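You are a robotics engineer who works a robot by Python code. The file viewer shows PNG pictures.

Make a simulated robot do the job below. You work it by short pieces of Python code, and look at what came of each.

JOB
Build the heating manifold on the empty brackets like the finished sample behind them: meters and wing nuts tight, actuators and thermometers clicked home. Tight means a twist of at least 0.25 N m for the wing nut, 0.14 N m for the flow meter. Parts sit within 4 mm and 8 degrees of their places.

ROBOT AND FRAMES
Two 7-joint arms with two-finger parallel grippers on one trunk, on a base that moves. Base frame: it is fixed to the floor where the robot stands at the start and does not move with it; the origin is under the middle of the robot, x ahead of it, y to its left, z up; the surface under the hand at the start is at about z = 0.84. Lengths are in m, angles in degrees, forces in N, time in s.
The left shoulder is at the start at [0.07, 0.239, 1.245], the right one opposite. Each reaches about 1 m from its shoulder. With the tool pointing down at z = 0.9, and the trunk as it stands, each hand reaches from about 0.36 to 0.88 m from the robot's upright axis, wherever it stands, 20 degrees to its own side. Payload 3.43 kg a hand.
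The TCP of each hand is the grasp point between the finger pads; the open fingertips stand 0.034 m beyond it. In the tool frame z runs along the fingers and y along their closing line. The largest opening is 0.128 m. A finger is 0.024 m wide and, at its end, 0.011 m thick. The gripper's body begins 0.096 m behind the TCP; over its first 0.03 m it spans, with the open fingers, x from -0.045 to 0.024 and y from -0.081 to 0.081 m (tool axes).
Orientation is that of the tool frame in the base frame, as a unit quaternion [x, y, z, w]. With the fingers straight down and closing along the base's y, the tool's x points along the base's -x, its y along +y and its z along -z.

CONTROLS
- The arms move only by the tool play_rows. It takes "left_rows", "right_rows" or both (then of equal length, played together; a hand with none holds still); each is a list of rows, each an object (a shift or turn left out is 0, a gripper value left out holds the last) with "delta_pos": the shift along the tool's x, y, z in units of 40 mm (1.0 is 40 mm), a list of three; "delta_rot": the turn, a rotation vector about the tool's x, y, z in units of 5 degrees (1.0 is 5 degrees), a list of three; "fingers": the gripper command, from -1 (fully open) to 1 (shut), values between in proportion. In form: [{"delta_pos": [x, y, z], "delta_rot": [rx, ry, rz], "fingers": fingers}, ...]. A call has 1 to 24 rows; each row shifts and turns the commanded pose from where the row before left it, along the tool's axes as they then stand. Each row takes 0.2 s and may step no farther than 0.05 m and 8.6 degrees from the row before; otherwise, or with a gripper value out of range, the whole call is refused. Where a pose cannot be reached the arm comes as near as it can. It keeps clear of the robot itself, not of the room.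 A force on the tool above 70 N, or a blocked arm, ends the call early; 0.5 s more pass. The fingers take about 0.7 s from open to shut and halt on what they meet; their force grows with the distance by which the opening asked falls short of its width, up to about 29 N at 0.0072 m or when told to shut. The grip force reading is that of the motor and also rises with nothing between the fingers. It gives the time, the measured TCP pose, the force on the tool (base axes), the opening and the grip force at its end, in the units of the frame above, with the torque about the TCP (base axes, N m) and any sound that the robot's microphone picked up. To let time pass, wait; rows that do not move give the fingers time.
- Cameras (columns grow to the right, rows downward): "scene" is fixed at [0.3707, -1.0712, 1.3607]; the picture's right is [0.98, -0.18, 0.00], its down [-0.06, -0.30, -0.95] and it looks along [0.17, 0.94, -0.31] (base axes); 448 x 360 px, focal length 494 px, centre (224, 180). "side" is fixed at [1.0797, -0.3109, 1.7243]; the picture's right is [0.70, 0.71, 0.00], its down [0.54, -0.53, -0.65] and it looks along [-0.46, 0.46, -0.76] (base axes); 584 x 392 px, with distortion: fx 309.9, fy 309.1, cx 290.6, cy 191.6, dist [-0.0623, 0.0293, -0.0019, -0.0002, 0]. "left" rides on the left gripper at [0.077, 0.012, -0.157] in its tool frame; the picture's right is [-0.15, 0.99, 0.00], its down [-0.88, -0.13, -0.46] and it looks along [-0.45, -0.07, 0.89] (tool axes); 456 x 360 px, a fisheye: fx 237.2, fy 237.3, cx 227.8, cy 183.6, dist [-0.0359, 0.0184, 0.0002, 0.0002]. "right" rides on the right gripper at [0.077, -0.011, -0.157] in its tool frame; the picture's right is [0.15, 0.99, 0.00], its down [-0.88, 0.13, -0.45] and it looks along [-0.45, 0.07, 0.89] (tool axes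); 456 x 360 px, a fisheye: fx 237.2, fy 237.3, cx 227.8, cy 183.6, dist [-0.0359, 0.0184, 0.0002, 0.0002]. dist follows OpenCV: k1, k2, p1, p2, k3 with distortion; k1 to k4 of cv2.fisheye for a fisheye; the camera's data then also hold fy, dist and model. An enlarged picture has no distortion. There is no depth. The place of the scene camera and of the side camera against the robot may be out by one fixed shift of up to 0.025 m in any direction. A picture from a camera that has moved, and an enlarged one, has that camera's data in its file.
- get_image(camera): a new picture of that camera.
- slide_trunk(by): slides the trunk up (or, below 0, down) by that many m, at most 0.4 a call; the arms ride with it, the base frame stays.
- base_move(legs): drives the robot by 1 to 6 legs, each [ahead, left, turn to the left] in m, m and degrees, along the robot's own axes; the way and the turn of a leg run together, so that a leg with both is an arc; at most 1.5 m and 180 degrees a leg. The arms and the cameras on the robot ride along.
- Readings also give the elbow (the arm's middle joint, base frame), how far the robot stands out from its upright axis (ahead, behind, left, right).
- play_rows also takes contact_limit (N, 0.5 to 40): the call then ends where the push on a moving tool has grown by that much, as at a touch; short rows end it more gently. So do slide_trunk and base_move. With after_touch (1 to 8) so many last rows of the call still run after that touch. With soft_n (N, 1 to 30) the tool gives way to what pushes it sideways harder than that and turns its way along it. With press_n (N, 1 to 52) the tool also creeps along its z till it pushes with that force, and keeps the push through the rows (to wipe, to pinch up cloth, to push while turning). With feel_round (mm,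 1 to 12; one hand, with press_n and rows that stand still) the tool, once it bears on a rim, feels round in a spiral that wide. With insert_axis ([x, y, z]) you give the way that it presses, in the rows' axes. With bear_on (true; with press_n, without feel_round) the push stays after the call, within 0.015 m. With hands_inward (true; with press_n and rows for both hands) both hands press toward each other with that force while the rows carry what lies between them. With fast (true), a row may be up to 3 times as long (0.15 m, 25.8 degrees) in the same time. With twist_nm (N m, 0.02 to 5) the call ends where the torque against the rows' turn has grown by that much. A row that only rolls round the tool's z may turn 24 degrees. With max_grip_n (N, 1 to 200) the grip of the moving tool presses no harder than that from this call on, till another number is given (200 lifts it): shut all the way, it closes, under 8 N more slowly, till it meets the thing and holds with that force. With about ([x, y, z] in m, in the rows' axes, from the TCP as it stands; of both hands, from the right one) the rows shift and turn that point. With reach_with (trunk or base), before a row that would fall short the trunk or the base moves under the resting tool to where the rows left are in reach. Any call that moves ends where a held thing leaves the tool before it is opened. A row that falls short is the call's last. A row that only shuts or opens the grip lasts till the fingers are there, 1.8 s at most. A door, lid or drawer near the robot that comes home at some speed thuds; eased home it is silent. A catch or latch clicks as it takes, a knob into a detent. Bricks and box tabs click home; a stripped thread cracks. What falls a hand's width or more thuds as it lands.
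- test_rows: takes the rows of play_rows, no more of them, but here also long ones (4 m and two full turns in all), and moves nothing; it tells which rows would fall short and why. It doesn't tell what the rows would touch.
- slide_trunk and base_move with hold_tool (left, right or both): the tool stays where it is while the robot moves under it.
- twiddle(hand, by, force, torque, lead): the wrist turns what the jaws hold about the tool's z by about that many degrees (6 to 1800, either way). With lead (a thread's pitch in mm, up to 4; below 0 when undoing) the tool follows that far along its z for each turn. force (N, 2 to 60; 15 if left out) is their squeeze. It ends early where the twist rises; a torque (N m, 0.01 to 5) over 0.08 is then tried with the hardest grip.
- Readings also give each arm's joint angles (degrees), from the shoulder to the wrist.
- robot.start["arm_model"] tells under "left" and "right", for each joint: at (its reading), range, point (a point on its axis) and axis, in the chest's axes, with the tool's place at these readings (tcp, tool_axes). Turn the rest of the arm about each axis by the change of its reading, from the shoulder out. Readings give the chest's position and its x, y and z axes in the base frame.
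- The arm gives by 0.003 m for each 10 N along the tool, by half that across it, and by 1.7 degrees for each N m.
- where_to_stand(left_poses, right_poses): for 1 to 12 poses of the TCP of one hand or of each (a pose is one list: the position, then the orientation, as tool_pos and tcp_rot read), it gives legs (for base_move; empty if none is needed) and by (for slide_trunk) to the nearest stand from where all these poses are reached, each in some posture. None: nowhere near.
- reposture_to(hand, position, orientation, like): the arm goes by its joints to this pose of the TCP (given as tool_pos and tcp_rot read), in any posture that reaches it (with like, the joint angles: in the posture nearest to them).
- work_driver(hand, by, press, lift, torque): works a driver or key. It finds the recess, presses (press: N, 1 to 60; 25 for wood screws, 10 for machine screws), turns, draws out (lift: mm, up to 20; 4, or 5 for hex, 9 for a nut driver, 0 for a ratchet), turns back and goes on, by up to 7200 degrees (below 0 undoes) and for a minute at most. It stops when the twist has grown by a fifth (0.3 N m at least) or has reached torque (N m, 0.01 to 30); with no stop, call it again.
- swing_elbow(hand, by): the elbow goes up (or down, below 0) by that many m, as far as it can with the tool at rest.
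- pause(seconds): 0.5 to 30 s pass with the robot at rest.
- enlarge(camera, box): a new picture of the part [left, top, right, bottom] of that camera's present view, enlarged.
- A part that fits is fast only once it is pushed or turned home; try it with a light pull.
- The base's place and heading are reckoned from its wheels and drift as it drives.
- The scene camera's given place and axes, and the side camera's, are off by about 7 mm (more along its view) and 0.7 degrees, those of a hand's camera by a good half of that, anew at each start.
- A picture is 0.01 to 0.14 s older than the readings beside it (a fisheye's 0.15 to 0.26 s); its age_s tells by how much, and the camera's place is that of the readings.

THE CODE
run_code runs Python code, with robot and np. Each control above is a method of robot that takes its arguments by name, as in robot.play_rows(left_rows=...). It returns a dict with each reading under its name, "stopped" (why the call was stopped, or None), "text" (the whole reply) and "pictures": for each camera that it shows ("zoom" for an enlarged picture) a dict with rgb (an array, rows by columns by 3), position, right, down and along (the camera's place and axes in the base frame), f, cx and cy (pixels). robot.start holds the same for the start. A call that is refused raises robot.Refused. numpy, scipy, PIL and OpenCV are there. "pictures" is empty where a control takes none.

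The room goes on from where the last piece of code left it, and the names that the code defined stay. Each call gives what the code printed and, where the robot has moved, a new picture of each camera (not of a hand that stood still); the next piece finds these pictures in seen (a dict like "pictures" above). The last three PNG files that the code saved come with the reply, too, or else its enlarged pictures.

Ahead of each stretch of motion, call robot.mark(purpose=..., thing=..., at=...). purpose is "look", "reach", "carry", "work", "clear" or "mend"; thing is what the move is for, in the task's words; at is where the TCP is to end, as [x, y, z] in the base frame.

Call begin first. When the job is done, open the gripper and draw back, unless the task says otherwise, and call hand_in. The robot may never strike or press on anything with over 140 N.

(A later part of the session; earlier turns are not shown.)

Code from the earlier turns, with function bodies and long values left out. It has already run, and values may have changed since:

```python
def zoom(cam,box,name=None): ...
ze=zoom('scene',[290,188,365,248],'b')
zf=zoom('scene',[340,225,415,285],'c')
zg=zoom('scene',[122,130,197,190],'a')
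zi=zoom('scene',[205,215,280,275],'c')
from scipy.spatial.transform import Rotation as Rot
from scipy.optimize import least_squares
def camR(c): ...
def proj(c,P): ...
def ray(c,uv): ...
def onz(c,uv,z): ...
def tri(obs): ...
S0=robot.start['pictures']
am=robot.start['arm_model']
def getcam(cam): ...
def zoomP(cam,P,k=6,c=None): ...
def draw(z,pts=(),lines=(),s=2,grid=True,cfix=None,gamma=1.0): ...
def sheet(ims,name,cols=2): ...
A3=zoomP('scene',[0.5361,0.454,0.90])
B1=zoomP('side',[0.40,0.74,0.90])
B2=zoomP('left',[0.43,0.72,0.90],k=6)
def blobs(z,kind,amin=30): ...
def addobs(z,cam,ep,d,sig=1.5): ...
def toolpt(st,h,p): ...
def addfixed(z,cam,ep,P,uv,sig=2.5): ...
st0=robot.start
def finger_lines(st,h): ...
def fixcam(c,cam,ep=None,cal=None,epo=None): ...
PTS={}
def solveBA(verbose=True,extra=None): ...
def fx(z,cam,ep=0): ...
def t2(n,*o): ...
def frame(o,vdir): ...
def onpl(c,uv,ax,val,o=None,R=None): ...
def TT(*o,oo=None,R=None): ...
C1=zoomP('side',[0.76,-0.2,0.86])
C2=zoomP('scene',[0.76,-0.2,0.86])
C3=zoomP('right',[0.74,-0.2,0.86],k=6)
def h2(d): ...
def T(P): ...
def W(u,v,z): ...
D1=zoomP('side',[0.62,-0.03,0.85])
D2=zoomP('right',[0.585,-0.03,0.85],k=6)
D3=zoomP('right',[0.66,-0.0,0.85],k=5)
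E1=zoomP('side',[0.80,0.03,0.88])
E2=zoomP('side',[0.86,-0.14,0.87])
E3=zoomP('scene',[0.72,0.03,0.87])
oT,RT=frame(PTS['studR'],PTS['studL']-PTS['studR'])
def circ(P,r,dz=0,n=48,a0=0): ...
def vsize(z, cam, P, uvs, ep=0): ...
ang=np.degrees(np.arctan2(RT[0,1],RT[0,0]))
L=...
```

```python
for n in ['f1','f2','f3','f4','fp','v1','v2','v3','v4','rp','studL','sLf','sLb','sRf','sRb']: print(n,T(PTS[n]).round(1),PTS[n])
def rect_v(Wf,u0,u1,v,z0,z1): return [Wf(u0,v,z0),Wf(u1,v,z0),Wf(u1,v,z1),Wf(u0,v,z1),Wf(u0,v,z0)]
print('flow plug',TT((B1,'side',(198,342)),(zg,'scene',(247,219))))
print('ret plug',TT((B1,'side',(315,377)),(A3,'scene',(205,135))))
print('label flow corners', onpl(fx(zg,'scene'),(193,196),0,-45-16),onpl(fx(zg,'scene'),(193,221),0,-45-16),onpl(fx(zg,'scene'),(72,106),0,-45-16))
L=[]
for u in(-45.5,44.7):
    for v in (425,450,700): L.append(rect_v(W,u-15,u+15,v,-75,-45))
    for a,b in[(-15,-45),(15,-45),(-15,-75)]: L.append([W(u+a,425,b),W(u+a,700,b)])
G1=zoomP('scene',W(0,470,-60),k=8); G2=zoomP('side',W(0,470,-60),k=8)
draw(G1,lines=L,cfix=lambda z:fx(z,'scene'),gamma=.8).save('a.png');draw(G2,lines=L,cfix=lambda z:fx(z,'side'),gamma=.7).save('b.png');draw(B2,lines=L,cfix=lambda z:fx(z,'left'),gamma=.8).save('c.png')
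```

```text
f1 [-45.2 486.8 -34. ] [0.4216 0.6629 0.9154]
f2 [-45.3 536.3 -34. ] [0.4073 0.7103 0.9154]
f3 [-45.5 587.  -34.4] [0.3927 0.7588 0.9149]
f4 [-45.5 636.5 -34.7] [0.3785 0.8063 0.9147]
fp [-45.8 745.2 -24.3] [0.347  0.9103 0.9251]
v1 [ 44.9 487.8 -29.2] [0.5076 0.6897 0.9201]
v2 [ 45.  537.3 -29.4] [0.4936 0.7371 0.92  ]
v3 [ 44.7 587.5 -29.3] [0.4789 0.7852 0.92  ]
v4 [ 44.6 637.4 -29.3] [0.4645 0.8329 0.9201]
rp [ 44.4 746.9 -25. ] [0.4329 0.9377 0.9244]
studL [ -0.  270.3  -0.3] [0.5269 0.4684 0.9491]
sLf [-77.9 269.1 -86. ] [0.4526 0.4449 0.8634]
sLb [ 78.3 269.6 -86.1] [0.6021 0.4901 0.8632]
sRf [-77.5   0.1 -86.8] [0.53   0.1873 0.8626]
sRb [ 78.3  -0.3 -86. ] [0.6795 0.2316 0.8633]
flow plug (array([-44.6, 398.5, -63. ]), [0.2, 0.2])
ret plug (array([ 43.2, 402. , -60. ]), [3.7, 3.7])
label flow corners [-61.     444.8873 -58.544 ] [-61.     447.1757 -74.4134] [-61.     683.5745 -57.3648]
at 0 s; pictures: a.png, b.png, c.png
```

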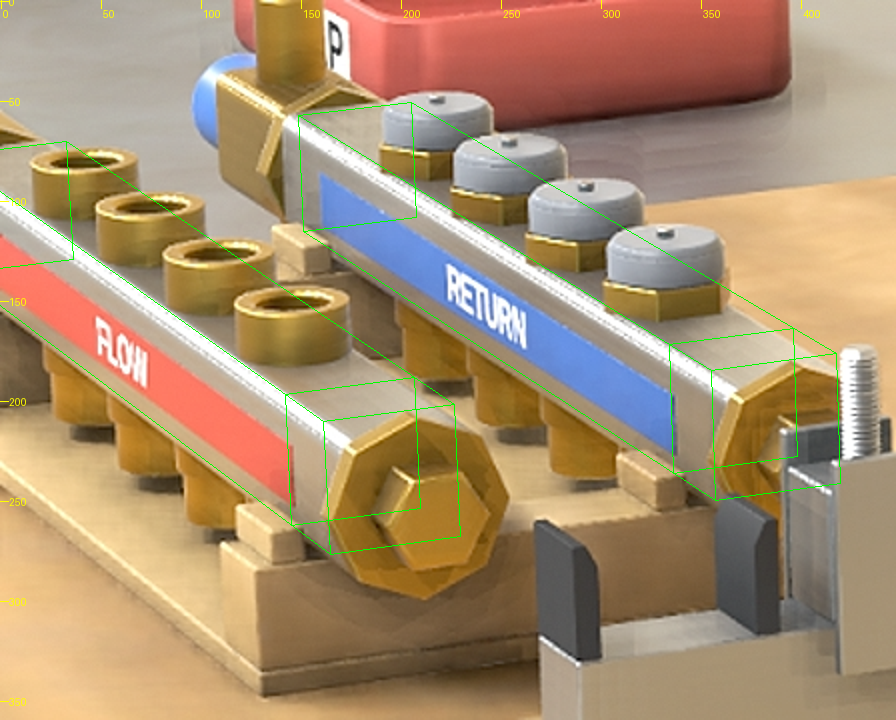

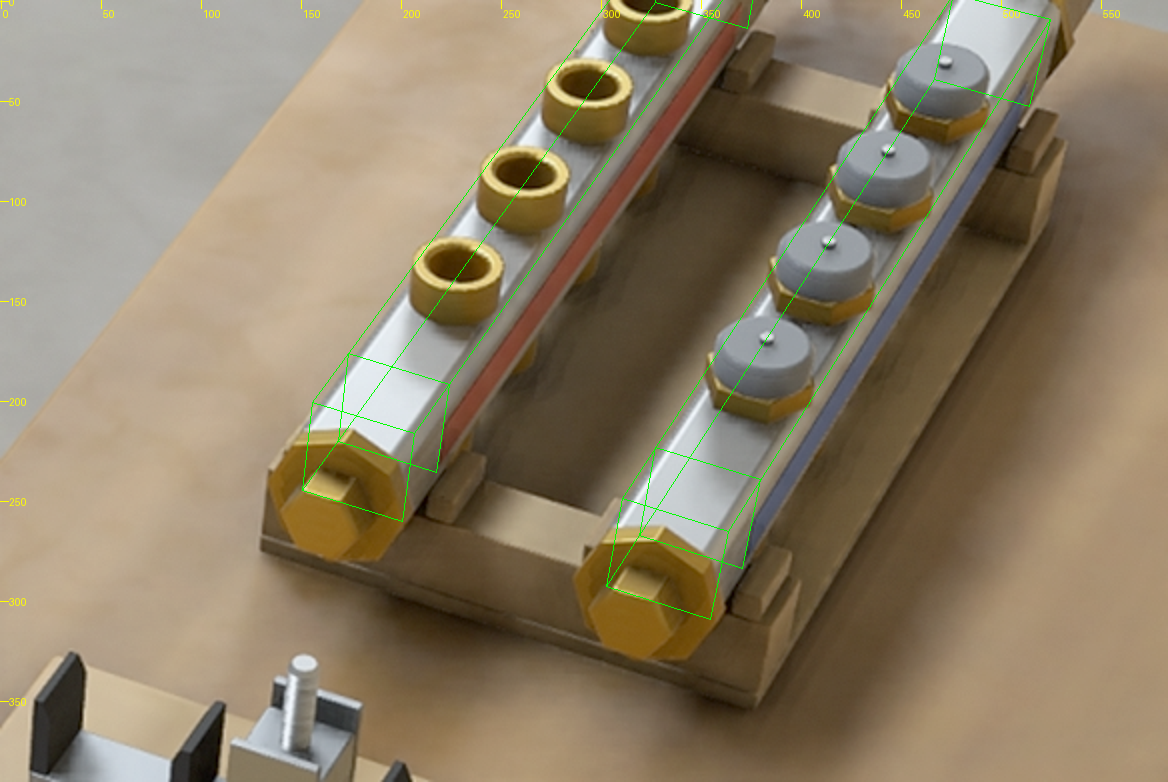

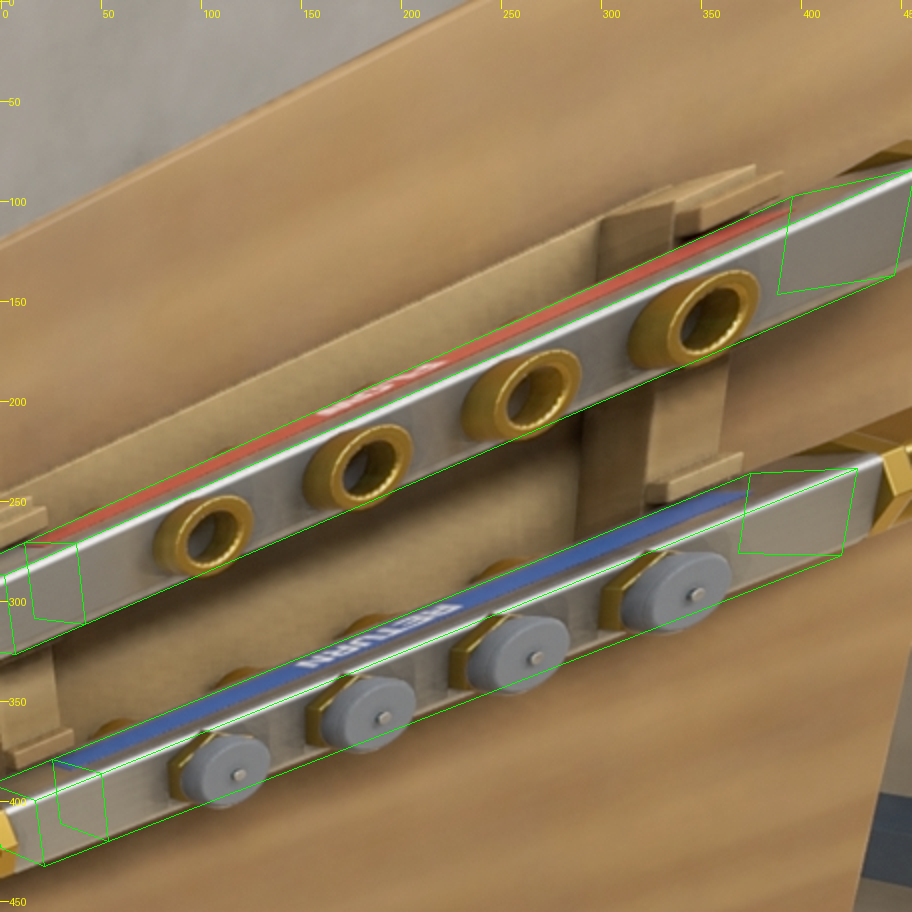

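```python
def Rdown(yaw): return Rot.from_euler('z',yaw,degrees=True)*Rot.from_quat([0,1,0,0])
def pose(P,yaw): return list(map(float,P))+list(map(float,Rdown(yaw).as_quat()))
print('robot in table frame',T([0,0,0]),ang)
rp=[pose(W(150,-459,-40),ang),pose(W(149,-155,-45),ang),pose(W(-119,-252,-70),ang),pose(W(16,-460,-55),ang),pose(W(45,320,40),ang),pose(W(-45,320,40),ang),pose(W(-45,210,40),ang+90),pose(W(-45,60,40),ang+90),pose(W(0,270,30),ang),pose(W(45,210,40),ang)]
lp=[pose(W(45,585,-40),ang-90),pose(W(-45,585,-40),ang-90),pose(W(45,155,-15),ang-90),pose(W(-45,155,-15),ang-90)]
r=robot.where_to_stand(left_poses=lp,right_poses=rp); print(r)
r=robot.test_rows(right_rows=[dict(delta_pos=[-2,1,3],delta_rot=[0,0,-3])]); print(r)
```

```text
robot in table frame [-638.9887  -27.5858 -949.379 ] 16.641275826931704
{'stopped': None, 'text': 'legs: [[0.15, 0.225, 0.0], [0.0, 0.0, 15.0]]\nby: 0.0', 'legs': [[0.15, 0.225, 0.0], [0.0, 0.0, 15.0]], 'by': 0.0, 'pictures': {}}
{'stopped': None, 'text': 'every row is in reach', 'every row is in reach': '', 'pictures': {}}
at 0 s; pictures: scene, side
```

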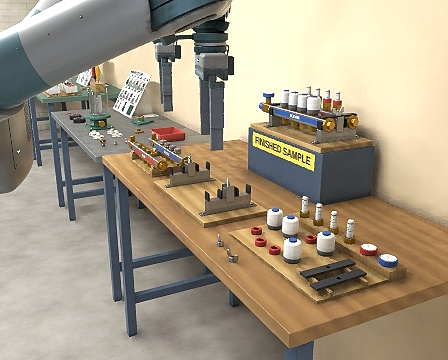

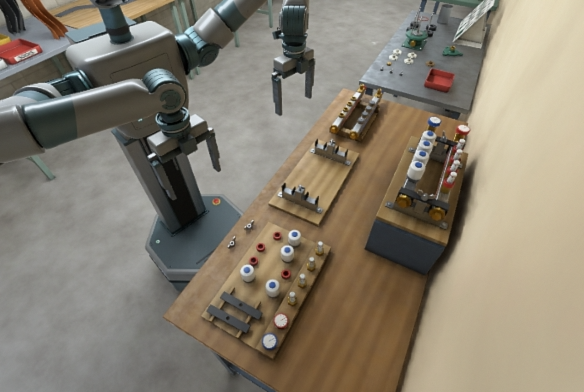

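```python
def FK(h,q,full=False):
    m=am[h]; R=np.eye(3); t=np.zeros(3); pts=[]
    for i in range(7):
        a=np.array(m['axis'][i]); a=a/np.linalg.norm(a); p=np.array(m['point'][i])
        pts.append(R@p+t)
        Ri=Rot.from_rotvec(a*np.radians(q[i]-m['at'][i])).as_matrix()
        t=t+R@(p-Ri@p); R=R@Ri
    out=(R@np.array(m['tcp'])+t, R@np.array(m['tool_axes']).T)
    return out+(pts,) if full else out
def IK(h,P,Rt,q0,w=0.002):
    rg=np.array(am[h]['range']); mid=rg.mean(1); hw=(rg[:,1]-rg[:,0])/2
    def f(q):
        p,R=FK(h,q)
        return np.concatenate([(p-P)*100,Rot.from_matrix(R@Rt.T).as_rotvec()*30,w*(q-q0),0.1*((q-mid)/hw)[:6]**3])
    s=least_squares(f,np.clip(q0,rg[:,0]+1,rg[:,1]-1),bounds=(rg[:,0],rg[:,1])); return s.x,np.linalg.norm(s.fun[:3])*10
def chest_of(bu,bv,hd=0,z=1.245):
    c=W(bu,bv,0); c[2]=z; return c,Rot.from_euler('z',ang+hd,degrees=True).as_matrix()
for bu,bv in[(-470,130),(-510,130)]:
    c,Rc=chest_of(bu,bv); print(bu,bv,c)
    for h,ps in(('right',rp),('left',lp)):
        for p in ps:
            q,e=IK(h,Rc.T@(np.array(p[:3])-c),Rc.T@Rot.from_quat(p[3:]).as_matrix(),np.array(am[h]['at']))
            print(h,T(p[:3]).round(),q.round(),round(e,1),(FK(h,q,True)[2][3]).round(2))
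```

```text
-470 130 [0.1168 0.1994 1.245 ]
right [ 150. -459.  -40.] [  90.   62. -108.   71.  -84.   74. -172.] 0.0 [ 0.29 -0.6  -0.01]
right [ 149. -155.  -45.] [  92.   44. -109.   96.  -91.   72. -128.] 0.0 [ 0.4  -0.52  0.  ]
right [-119. -252.  -70.] [  86.   78. -113.  138. -111.   73. -116.] 0.0 [ 0.18 -0.65 -0.02]
right [  16. -460.  -55.] [  92.   80. -110.   97.  -92.   72. -162.] 0.0 [ 0.17 -0.66 -0.01]
right [ 45. 320.  40.] [  98.   -9. -103.   82.  -80.   77.  -90.] 0.0 [ 0.48 -0.14  0.05]
right [-45. 320.  40.] [  99.  -10. -102.   97.  -82.   75.  -75.] 0.0 [ 0.48 -0.13  0.06]
right [-45. 210.  40.] [  99.    4. -102.  113.  -86.   76. -163.] 0.0 [ 0.49 -0.24  0.06]
right [-45.  60.  40.] [  99.   26. -105.  129.  -90.   76. -168.] 0.0 [ 0.46 -0.4   0.06]
right [  0. 270.  30.] [  98.   -3. -104.   98.  -83.   75.  -81.] 0.0 [ 0.49 -0.19  0.05]
right [ 45. 210.  40.] [  99.    5. -104.   99.  -83.   75.  -89.] 0.0 [ 0.49 -0.25  0.06]
left [ 45. 585. -40.] [-57. 123.  25. 108.  98. -51. -52.] 0.0 [0.29 0.59 0.11]
left [-45. 585. -40.] [-46. 114.  14. 123.  87. -52. -43.] 0.0 [0.22 0.63 0.11]
left [ 45. 155. -15.] [-66. 147.  53. 124.  94. -48.  -6.] 105.5 [0.41 0.45 0.14]
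left [-45. 155. -15.] [-66. 147.  54. 134.  88. -49.   6.] 97.9 [0.41 0.45 0.14]
-510 130 [0.0785 0.1879 1.245 ]
right [ 150. -459.  -40.] [  83.   57.  -95.   64.  -90.   78. -172.] 7.1 [ 0.32 -0.58 -0.03]
right [ 149. -155.  -45.] [  91.   40. -109.   87.  -88.   72. -134.] 0.0 [ 0.41 -0.49 -0.  ]
right [-119. -252.  -70.] [  88.   74. -113.  132. -108.   72. -119.] 0.0 [ 0.21 -0.64 -0.02]
right [  16. -460.  -55.] [  91.   74. -110.   90.  -90.   71. -164.] 0.0 [ 0.21 -0.65 -0.01]
right [ 45. 320.  40.] [  97.  -10. -103.   74.  -79.   78.  -98.] 0.0 [ 0.48 -0.13  0.04]
right [-45. 320.  40.] [  99.   -9. -103.   91.  -81.   76.  -82.] 0.0 [ 0.48 -0.14  0.06]
right [-45. 210.  40.] [  98.    5. -102.  107.  -85.   77. -170.] 0.0 [ 0.49 -0.25  0.05]
right [-45.  60.  40.] [  98.   26. -104.  123.  -90.   78. -172.] 5.4 [ 0.46 -0.4   0.05]
right [  0. 270.  30.] [  98.   -3. -104.   91.  -82.   76.  -88.] 0.0 [ 0.49 -0.19  0.05]
right [ 45. 210.  40.] [  98.    5. -104.   91.  -82.   76.  -95.] 0.0 [ 0.49 -0.24  0.06]
left [ 45. 585. -40.] [-62. 126.  29. 100. 103. -52. -57.] 0.0 [0.31 0.58 0.1 ]
left [-45. 585. -40.] [-51. 118.  19. 116.  92. -51. -47.] 0.0 [0.25 0.61 0.11]
left [ 45. 155. -15.] [-66. 147.  53. 120.  96. -48. -11.] 112.7 [0.41 0.45 0.14]
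left [-45. 155. -15.] [-66. 147.  54. 130.  91. -49.   1.] 99.8 [0.41 0.45 0.14]
at 0 s; pictures: none, as the robot has not moved
```

```python
from scipy.spatial.transform import Slerp
ST=dict(robot.start)
CMD={h:[np.array(ST[h+'_tool_pos']),Rot.from_quat(ST[h+'_tcp_rot'])] for h in('left','right')}
def meas(h,st=None):
    st=st or ST; return np.array(st[h+'_tool_pos']),Rot.from_quat(st[h+'_tcp_rot'])
def yawof(R):
    y=R.apply([0,1,0]); return np.degrees(np.arctan2(y[1],y[0]))-90
def gapcmd(gap): return float(np.clip(1-2*gap/0.128,-1,1))
def poses2rows(p,R,poses,fing=None):
    rows=[]
    for i,(P,Q) in enumerate(poses):
        r=dict(delta_pos=(R.inv().apply(P-p)/0.04).tolist(),delta_rot=(np.degrees((R.inv()*Q).as_rotvec())/5).tolist())
        if fing is not None:
            f=fing[i] if hasattr(fing,'__len__') else fing
            if f is not None: r['fingers']=float(f)
        rows.append(r); p,R=P,Q
    return rows
def plan(p,R,wps,vmax=0.045,wmax=8.0,blend=0.03,amax=0.02,vend=None):
    """wps: list of (P,Rot[,vlimit per row]); rounded corners, eased ends"""
    Ps=[np.array(p)]+[np.array(w[0],float) for w in wps]; Rs=[R]+[w[1] for w in wps]
    vl=[(w[2] if len(w)>2 else vmax) for w in wps]
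    seg=[max(np.linalg.norm(Ps[i+1]-Ps[i]),np.degrees((Rs[i].inv()*Rs[i+1]).magnitude())*vmax/wmax,1e-6) for i in range(len(wps))]
    cs=np.concatenate([[0],np.cumsum(seg)]); N=max(200,int(cs[-1]/0.0005)); s=np.linspace(0,cs[-1],N)
    X=np.stack([np.interp(s,cs,[q[k] for q in Ps]) for k in range(3)],1)
    for i in range(1,len(wps)):
        b=min(blend,seg[i-1]/2,seg[i]/2); m=np.abs(s-cs[i])<b
        if m.any():
            t=((s[m]-cs[i]+b)/(2*b))[:,None]; a=Ps[i]+(Ps[i-1]-Ps[i])*b/seg[i-1]; c=Ps[i]+(Ps[i+1]-Ps[i])*b/seg[i]
            X[m]=(1-t)**2*a+2*t*(1-t)*Ps[i]+t*t*c
    sl=Slerp(cs,Rot.concatenate(Rs))
    v=np.array([vl[min(np.searchsorted(cs,x,side='right')-1,len(vl)-1)] for x in s]); ds=s[1]-s[0]
    v[0]=min(v[0],0.002); v[-1]=min(v[-1],vend or 0.002)
    for i in range(1,N): v[i]=min(v[i],np.sqrt(v[i-1]**2+2*amax*ds))
    for i in range(N-2,-1,-1): v[i]=min(v[i],np.sqrt(v[i+1]**2+2*amax*ds))
    t=np.concatenate([[0],np.cumsum(2*ds/(v[1:]+v[:-1]))]); n=max(1,int(np.ceil(t[-1])))
    si=np.interp(np.linspace(0,t[-1],n+1)[1:],t,s)
    return [(np.array([np.interp(x,s,X[:,k]) for k in range(3)]),sl(min(x,cs[-1]))) for x in si]
def brief(r,h):
    p,R=meas(h,r); tilt=R.apply([0,0,1])
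    print(f"t={r['clock']:.1f} {h} T={T(p).round(1)} yaw={((yawof(R)-ang+180)%360-180):.1f} tilt={np.degrees(tilt[:2]).round(2)} F={r[h+'_ft_force']} M={r[h+'_ft_torque']} gap={r[h+'_finger_gap']*1000:.1f} grip={r[h+'_gripper_force']} q={r[h+'_joint angles']}"+(f" STOP: {r['stopped']}" if r['stopped'] else ''))
    known=('clock','left_','right_','trunk travel','robot x','stands out','chest')
    ex=[l for l in r['text'].split('\n') if l.strip() and not l.startswith(known)]
    if ex: print('   ',ex)
def testpath(h,wps):
    p,R=CMD[h]; rows=poses2rows(p,R,[(np.array(w[0]),w[1]) for w in wps])
    return robot.test_rows(**{h+'_rows':rows})['text']
Rb=Rdown(ang-90)
print(testpath('left',[(W(45,583,80),Rb),(W(45,583,-40),Rb),(W(45,583,70),Rb),(W(-45,156,70),Rb),(W(-45,156,-17),Rb),(W(-45,156,70),Rb),(W(-45,583,70),Rb),(W(-45,583,-40),Rb),(W(-45,583,70),Rb),(W(45,156,70),Rb),(W(45,156,-17),Rb)]))
Rb2=Rdown(ang+90)
print(testpath('left',[(W(45,583,80),Rb2),(W(45,583,-40),Rb2),(W(45,583,70),Rb2),(W(-45,156,70),Rb2),(W(-45,156,-17),Rb2),(W(-45,156,70),Rb2),(W(-45,583,70),Rb2),(W(-45,583,-40),Rb2),(W(-45,583,70),Rb2),(W(45,156,70),Rb2),(W(45,156,-17),Rb2)]))
c=np.array(ST['chest position'])
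for p in lp:
    q,e=IK('left',np.array(p[:3])-c,Rot.from_quat(p[3:]).as_matrix(),np.array(am['left']['at'])); print(T(p[:3]).round(),q.round(),round(e,1),(FK('left',q,True)[2][3]).round(2))
```

```text
every row is in reach
every row is in reach
[ 45. 585. -40.] [ 32.  72. -22.  63.  71. -93. -92.] 0.0 [ 0.17  0.64 -0.11]
[-45. 585. -40.] [-38.  84.  28.  83.  86. -80. -83.] 0.0 [ 0.07  0.67 -0.04]
[ 45. 155. -15.] [-65. 136.  37.  98. 106. -54. -33.] 0.0 [0.37 0.52 0.11]
[-45. 155. -15.] [-59. 132.  31. 116.  96. -51. -18.] 0.0 [0.34 0.54 0.13]
at 0 s; pictures: scene, side
```

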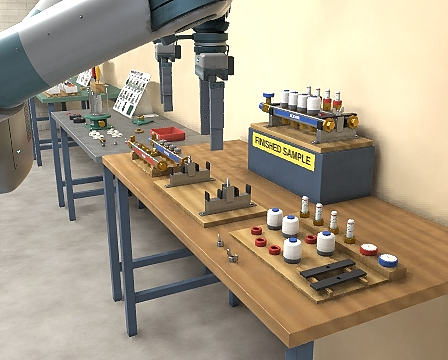

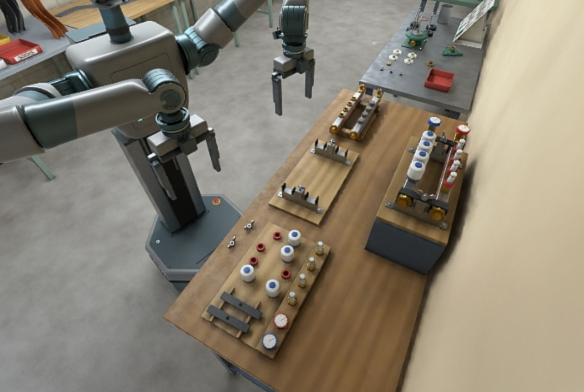

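```python
LOG=[]
def run(h,poses,fing=None,quiet=False,**kw):
    global ST
    p,R=CMD[h]; rows=poses2rows(p,R,poses,fing)
    assert len(rows)<=24,len(rows)
    r=robot.play_rows(**{h+'_rows':rows},**kw); ST=r; LOG.append(r)
    if r['stopped'] or kw.get('press_n') or kw.get('soft_n'): CMD[h]=list(meas(h))
    else: CMD[h]=[np.array(poses[-1][0]),poses[-1][1]]
    if not quiet:
        brief(r,h); pm,Rm=meas(h)
        print('    err vs cmd',(RT@(pm-CMD[h][0])*1000).round(1),np.degrees((Rm*CMD[h][1].inv()).as_rotvec()).round(2),'rows',len(rows))
    return r
def go(h,wps,gap=None,gap_from=0.0,pk={},**kw):
    poses=plan(*CMD[h],wps,**pk); n=len(poses)
    f=None if gap is None else [gapcmd(gap) if i>=gap_from*n else None for i in range(n)]
    return run(h,poses,f,**kw)
def grip(h,f,**kw):
    return run(h,[tuple(CMD[h])],[f],**kw)
def mark(purpose,thing,at): robot.mark(purpose=purpose,thing=thing,at=[float(x) for x in at])
mark('reach','return bar',W(44.8,570,-48))
r=go('left',[(W(44.8,570,70),Rb),(W(44.8,570,30),Rb)],gap=0.060)
```

```text
t=4.2 left T=[ 44.3 568.9  31.7] yaw=-90.0 tilt=[ 0.41 -0.02] F=[-0.5, 0.2, 0.7] M=[-0.03, -0.01, 0.0] gap=59.8 grip=0.1 q=[-43.5, 103.8, 22.9, 70.2, 107.3, -73.2, -87.9]
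    ["left joints allow a turn about the tool's z of: [80.0, -280.0]"]
    err vs cmd [-0.5 -1.1  1.7] [-0.02 -0.41  0.03] rows 14
at 4 s; pictures: scene, left, side
```

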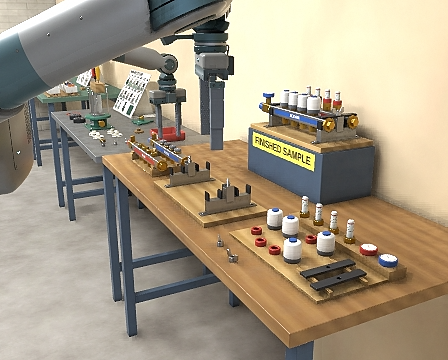

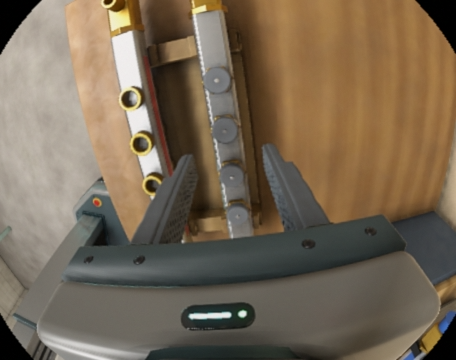

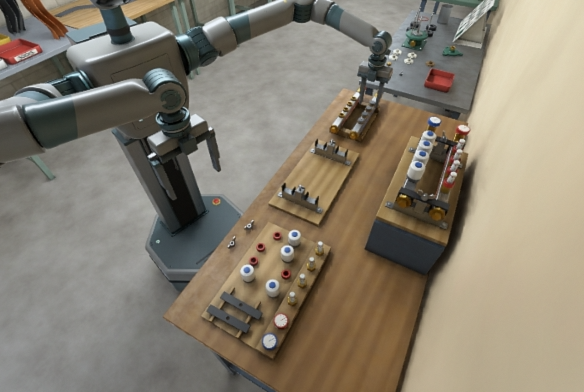

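```python
def hz(h,box): return robot.enlarge(camera=h,box=box)['pictures']['zoom']
H1=hz('left',[110,60,290,240]); H2=zoomP('scene',toolpt(ST,'left',[0,0,0.05]),k=8); H3=zoomP('side',toolpt(ST,'left',[0,0,0.05]),k=8)
draw(H1,pts=[PTS[n] for n in ['f1','f2','f3','f4','v1','v2','v3','v4']],lines=finger_lines(ST,'left'),cfix=lambda z:fx(z,'left')).save('a.png')
draw(H2,lines=finger_lines(ST,'left'),cfix=lambda z:fx(z,'scene')).save('b.png')
draw(H3,lines=finger_lines(ST,'left'),cfix=lambda z:fx(z,'side'),gamma=.7).save('c.png')
print(H1['position'],toolpt(ST,'left',[0.077,0.012,-0.157]))
```

```text
[0.4698 0.8449 1.1378] [0.4721 0.8445 1.138 ]
at 4 s; pictures: a.png, b.png, c.png
```

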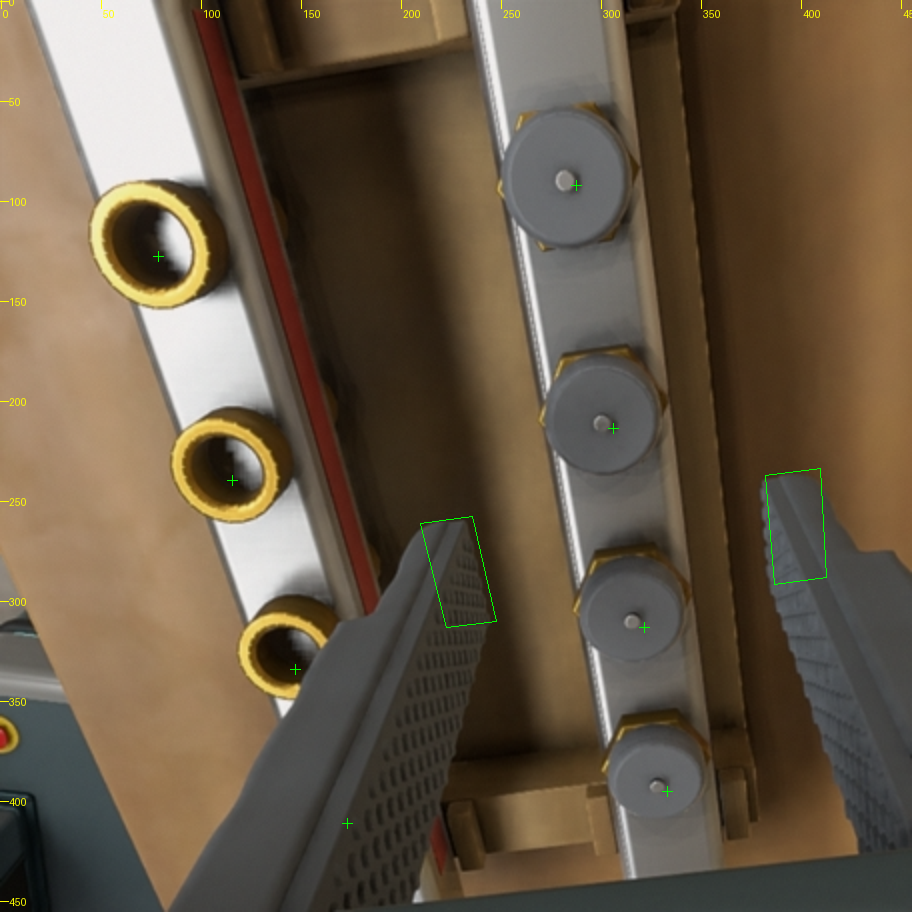

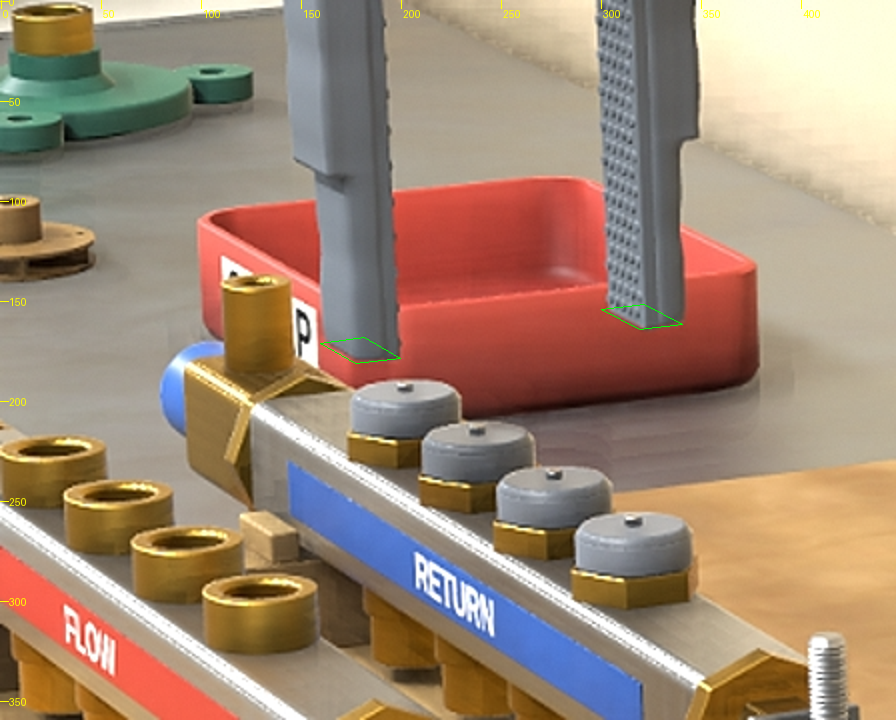

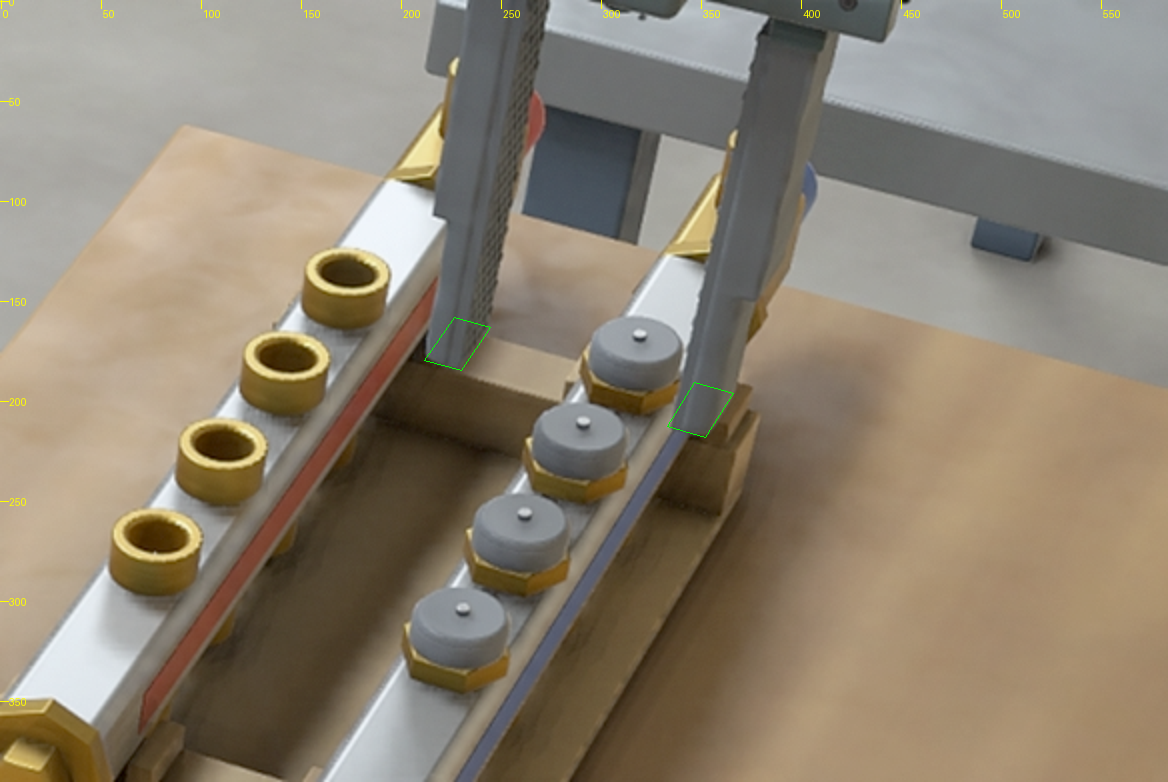

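```python
def rel(c,p,R):
    return R.inv().apply(c['position']-p), R.inv()*Rot.from_matrix(camR(c).T)
for nm,c,(p,R) in [('startL',S0['left'],meas('left',st0)),('startR',S0['right'],meas('right',st0)),('now meas',H1,meas('left')),('now cmd',H1,CMD['left']),('seen',seen['left'],meas('left'))]:
    t,Q=rel(c,p,R); print(nm,t*1000,Q.as_matrix().T.round(4).tolist())
print(ST['text'])
for i in range(3):
    c=getcam('left'); print(c['position'],c['along'])
r=robot.get_image(camera='left'); print(r.keys(), r['text'])
```

```text
startL [  79.0923   11.2579 -157.2421] [[-0.1483, 0.9889, 0.0008], [-0.88, -0.1316, -0.4563], [-0.4512, -0.0684, 0.8898]]
startR [  77.3  -12.3 -155.3] [[0.1453, 0.9894, 0.0011], [-0.8813, 0.1299, -0.4544], [-0.4497, 0.0651, 0.8908]]
now meas [  78.0699    9.946  -156.8258] [[-0.1482, 0.989, -0.0002], [-0.8803, -0.1321, -0.4557], [-0.4507, -0.0674, 0.8901]]
now cmd [  77.3861    8.2958 -158.421 ] [[-0.1477, 0.989, -0.0073], [-0.8792, -0.1347, -0.457], [-0.4529, -0.0611, 0.8895]]
seen [  78.0699    9.946  -156.8258] [[-0.1482, 0.989, -0.0002], [-0.8803, -0.1321, -0.4557], [-0.4507, -0.0674, 0.8901]]
clock: 4.2
left_tool_pos: [0.4838, 0.7672, 0.9811]
left_tcp_rot: [0.597, 0.802, 0.002, 0.003]
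left_ft_force: [-0.5, 0.2, 0.7]
left_ft_torque: [-0.03, -0.01, 0.0]
left_finger_gap: 0.0598
left_gripper_force: 0.1
left_joint angles: [-43.5, 103.8, 22.9, 70.2, 107.3, -73.2, -87.9]
left_elbow: [0.1677, 0.6516, 1.3077]
right_tool_pos: [0.5129, -0.0938, 1.1639]
right_tcp_rot: [0.0, 1.0, -0.001, -0.001]
right_ft_force: [0.7, -0.4, 0.5]
right_ft_torque: [0.0, -0.02, 0.03]
right_finger_gap: 0.128
right_gripper_force: 0.1
right_joint angles: [115.7, 29.7, -97.7, 111.9, -67.4, 86.8, -99.9]
right_elbow: [0.4206, -0.4214, 1.4077]
left joints allow a turn about the tool's z of: [80.0, -280.0]
trunk travel left (down, up): [-0.725, 0.215]
robot x, y, heading: [-0.0045, -0.0012, -0.1]
stands out: [0.559, 0.299, 0.865, 0.49]
chest position: [0.004, 0.0029, 1.2427]
chest axes: [[1.0, 0.0, -0.0033], [0.0, 1.0, -0.0019], [0.0033, 0.0019, 1.0]]
[0.4698 0.8449 1.1378] [ 0.0712 -0.4514 -0.8894]
[0.4698 0.8449 1.1378] [ 0.0712 -0.4514 -0.8894]
[0.4698 0.8449 1.1378] [ 0.0712 -0.4514 -0.8894]
dict_keys(['stopped', 'text', 'taken', 'pictures']) taken
at 4 s; pictures: none, as the robot has not moved
```

```python
r=go('left',[(W(44.2,570.5,-49),Rb)],pk=dict(vmax=0.03,amax=0.012))
r=grip('left',1.0)
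```

```text
t=5.8 left T=[ 43.8 569.4 -50.1] yaw=-90.0 tilt=[ 0.09 -0.07] F=[-0.4, 0.5, 0.5] M=[0.03, 0.01, 0.01] gap=59.8 grip=0.0 q=[-58.4, 106.8, 22.7, 67.3, 115.0, -60.6, -91.2]
    ["left joints allow a turn about the tool's z of: [80.0, -280.0]"]
    err vs cmd [-0.4 -1.1 -1.1] [-0.07 -0.09  0.03] rows 5
t=6.8 left T=[ 43.9 569.7 -49.8] yaw=-90.0 tilt=[ 0.02 -0.16] F=[0.2, 1.2, -0.1] M=[0.47, 0.04, 0.13] gap=31.6 grip=29.8 q=[-58.4, 106.8, 22.8, 67.2, 115.1, -60.7, -91.2]
    ["left joints allow a turn about the tool's z of: [80.0, -280.0]"]
    err vs cmd [-0.3 -0.8 -0.8] [-0.16 -0.02  0.03] rows 1
at 7 s; pictures: scene, left, side
```

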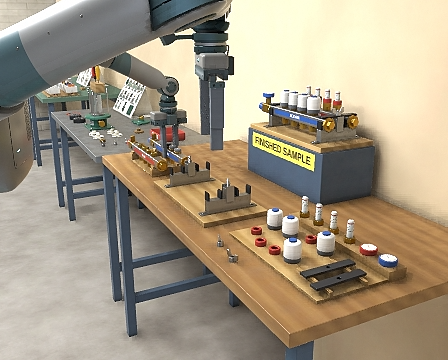

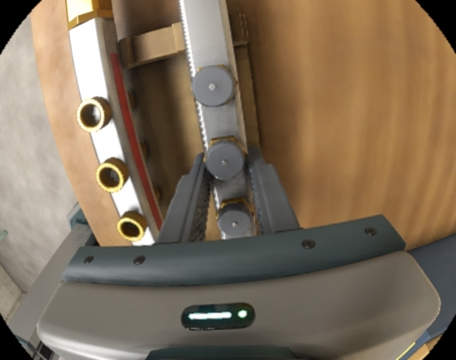

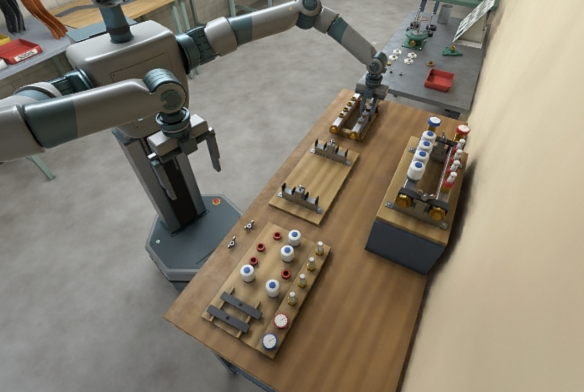

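```python
H4=hz('left',[160,60,300,240]); H5=zoomP('scene',toolpt(ST,'left',[0,0,0.01]),k=8); H6=zoomP('side',toolpt(ST,'left',[0,0,0.01]),k=8)
draw(H4,pts=[PTS[n] for n in ['f1','f2','f3','f4','v1','v2','v3','v4']],lines=finger_lines(ST,'left'),cfix=lambda z:fx(z,'left'),gamma=.8).save('a.png')
draw(H5,lines=finger_lines(ST,'left'),cfix=lambda z:fx(z,'scene')).save('b.png')
draw(H6,lines=finger_lines(ST,'left'),cfix=lambda z:fx(z,'side'),gamma=.7).save('c.png')
t,Q=rel(H4,*meas('left')); print(t*1000,Q.as_matrix().T.round(4).tolist())
```

```text
[  78.8592   10.8463 -158.8258] [[-0.1459, 0.9893, -0.0007], [-0.8799, -0.13, -0.457], [-0.4522, -0.0661, 0.8895]]
at 7 s; pictures: a.png, b.png, c.png
```

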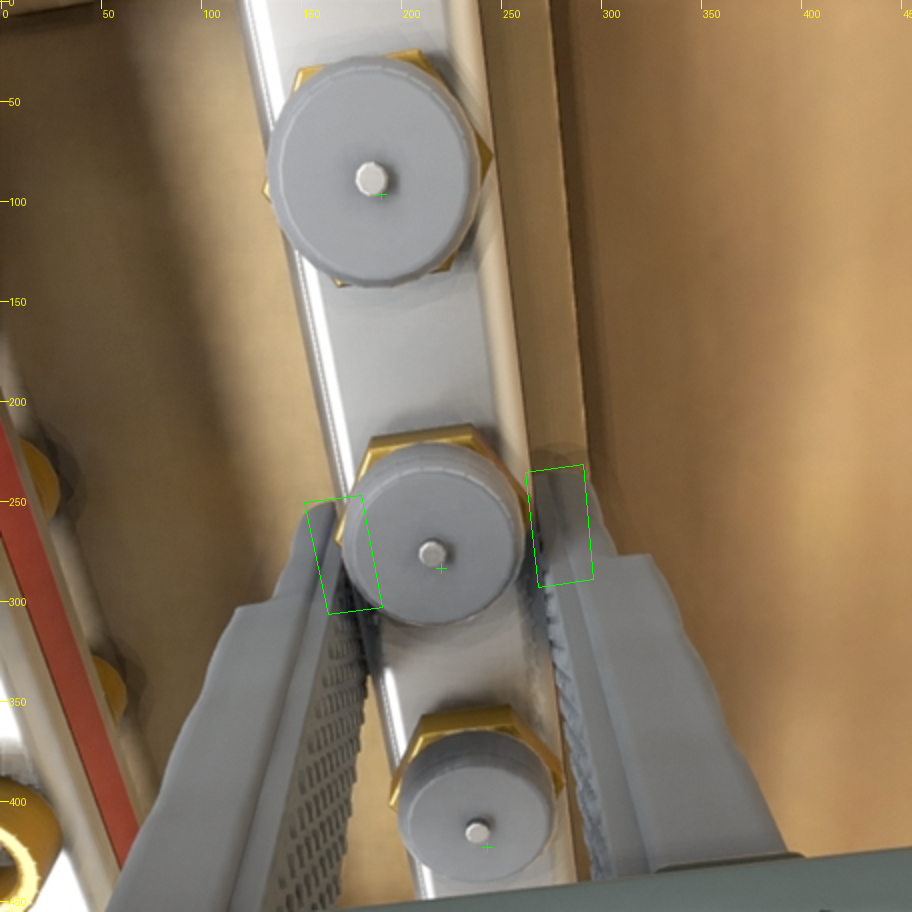

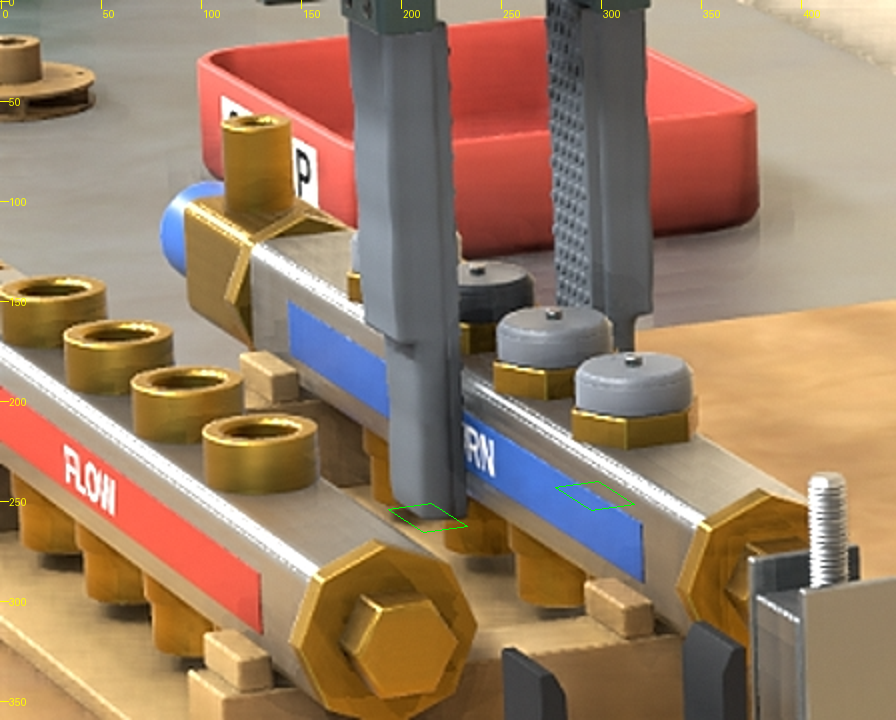

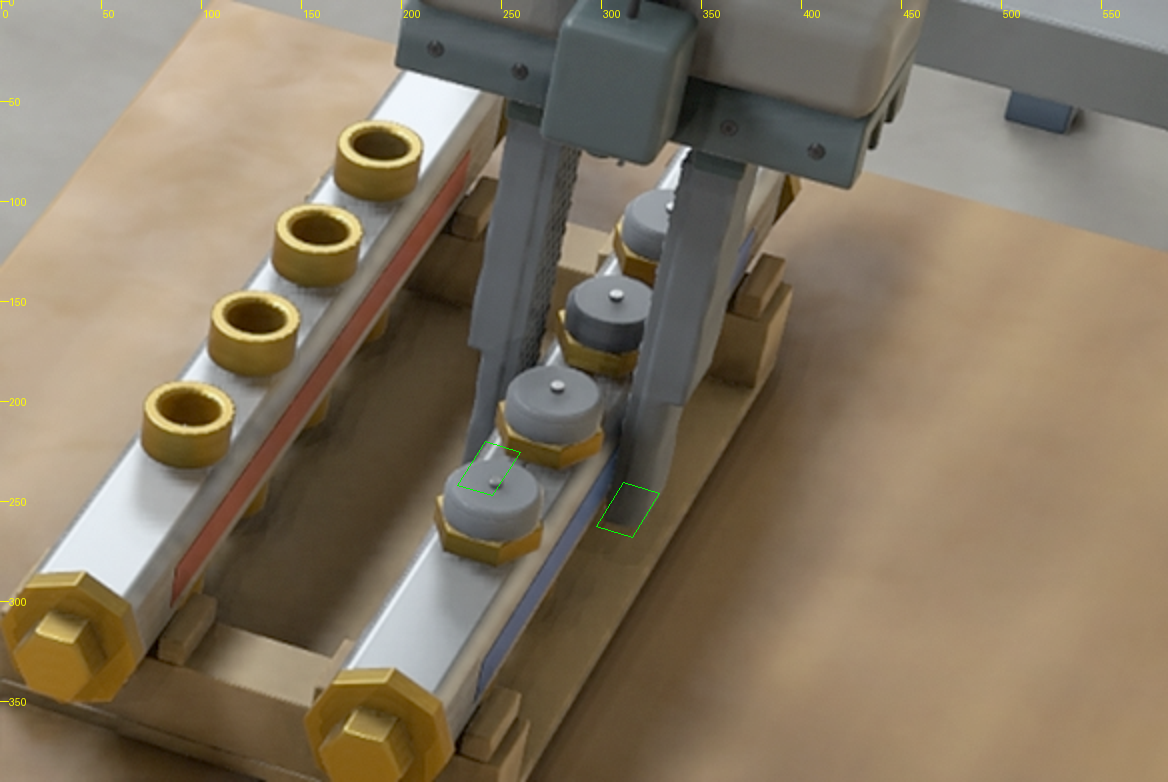

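```python
mark('carry','return bar',W(-45.4,143,-25))
r=go('left',[(W(44.2,570.5,75),Rb,0.03),(W(-45.4,143,75),Rb),(W(-45.4,143,14),Rb,0.03)],pk=dict(blend=0.04,amax=0.015))
```

```text
t=11.0 left T=[-47.6 145.   15.6] yaw=-89.9 tilt=[ 0.3  -0.37] F=[-0.8, 0.1, -10.7] M=[-0.21, -0.09, 0.01] gap=31.6 grip=28.8 q=[-52.7, 134.8, 28.7, 118.6, 100.1, -49.9, -17.6]
    ["left joints allow a turn about the tool's z of: [150.0, -190.0]"]
    err vs cmd [-2.2  2.   1.6] [-0.37 -0.3   0.1 ] rows 18
at 11 s; pictures: scene, left, side
```

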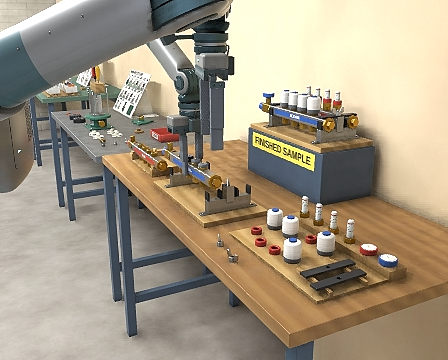

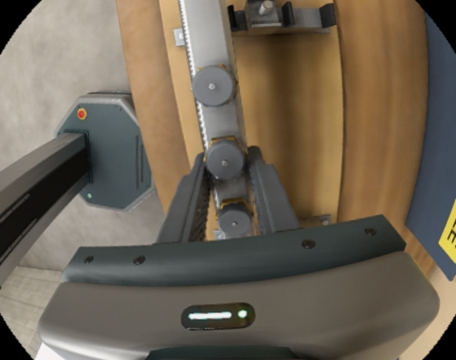

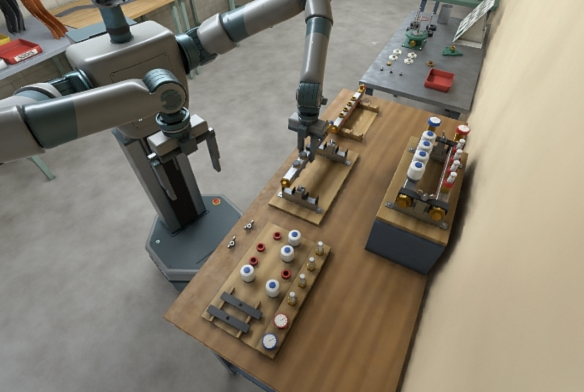

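```python
J1=zoomP('scene',W(-35,20,-10),k=8); J2=zoomP('side',W(-35,30,-10),k=8); J3=zoomP('side',W(-35,270,-10),k=8)
dz=14+49
pp=[W(-44.8,v,-29.3+dz) for v in(60,110,160,210)]+[W(-44.8,-28.5,-62.5+dz),W(-44.8,319.5,-24.7+dz)]
draw(J1,pts=pp,cfix=lambda z:fx(z,'scene')).save('a.png');draw(J2,pts=pp,cfix=lambda z:fx(z,'side'),gamma=.8).save('b.png');draw(J3,pts=pp,cfix=lambda z:fx(z,'side'),gamma=.8).save('c.png')
```

```text
at 11 s; pictures: a.png, b.png, c.png
```

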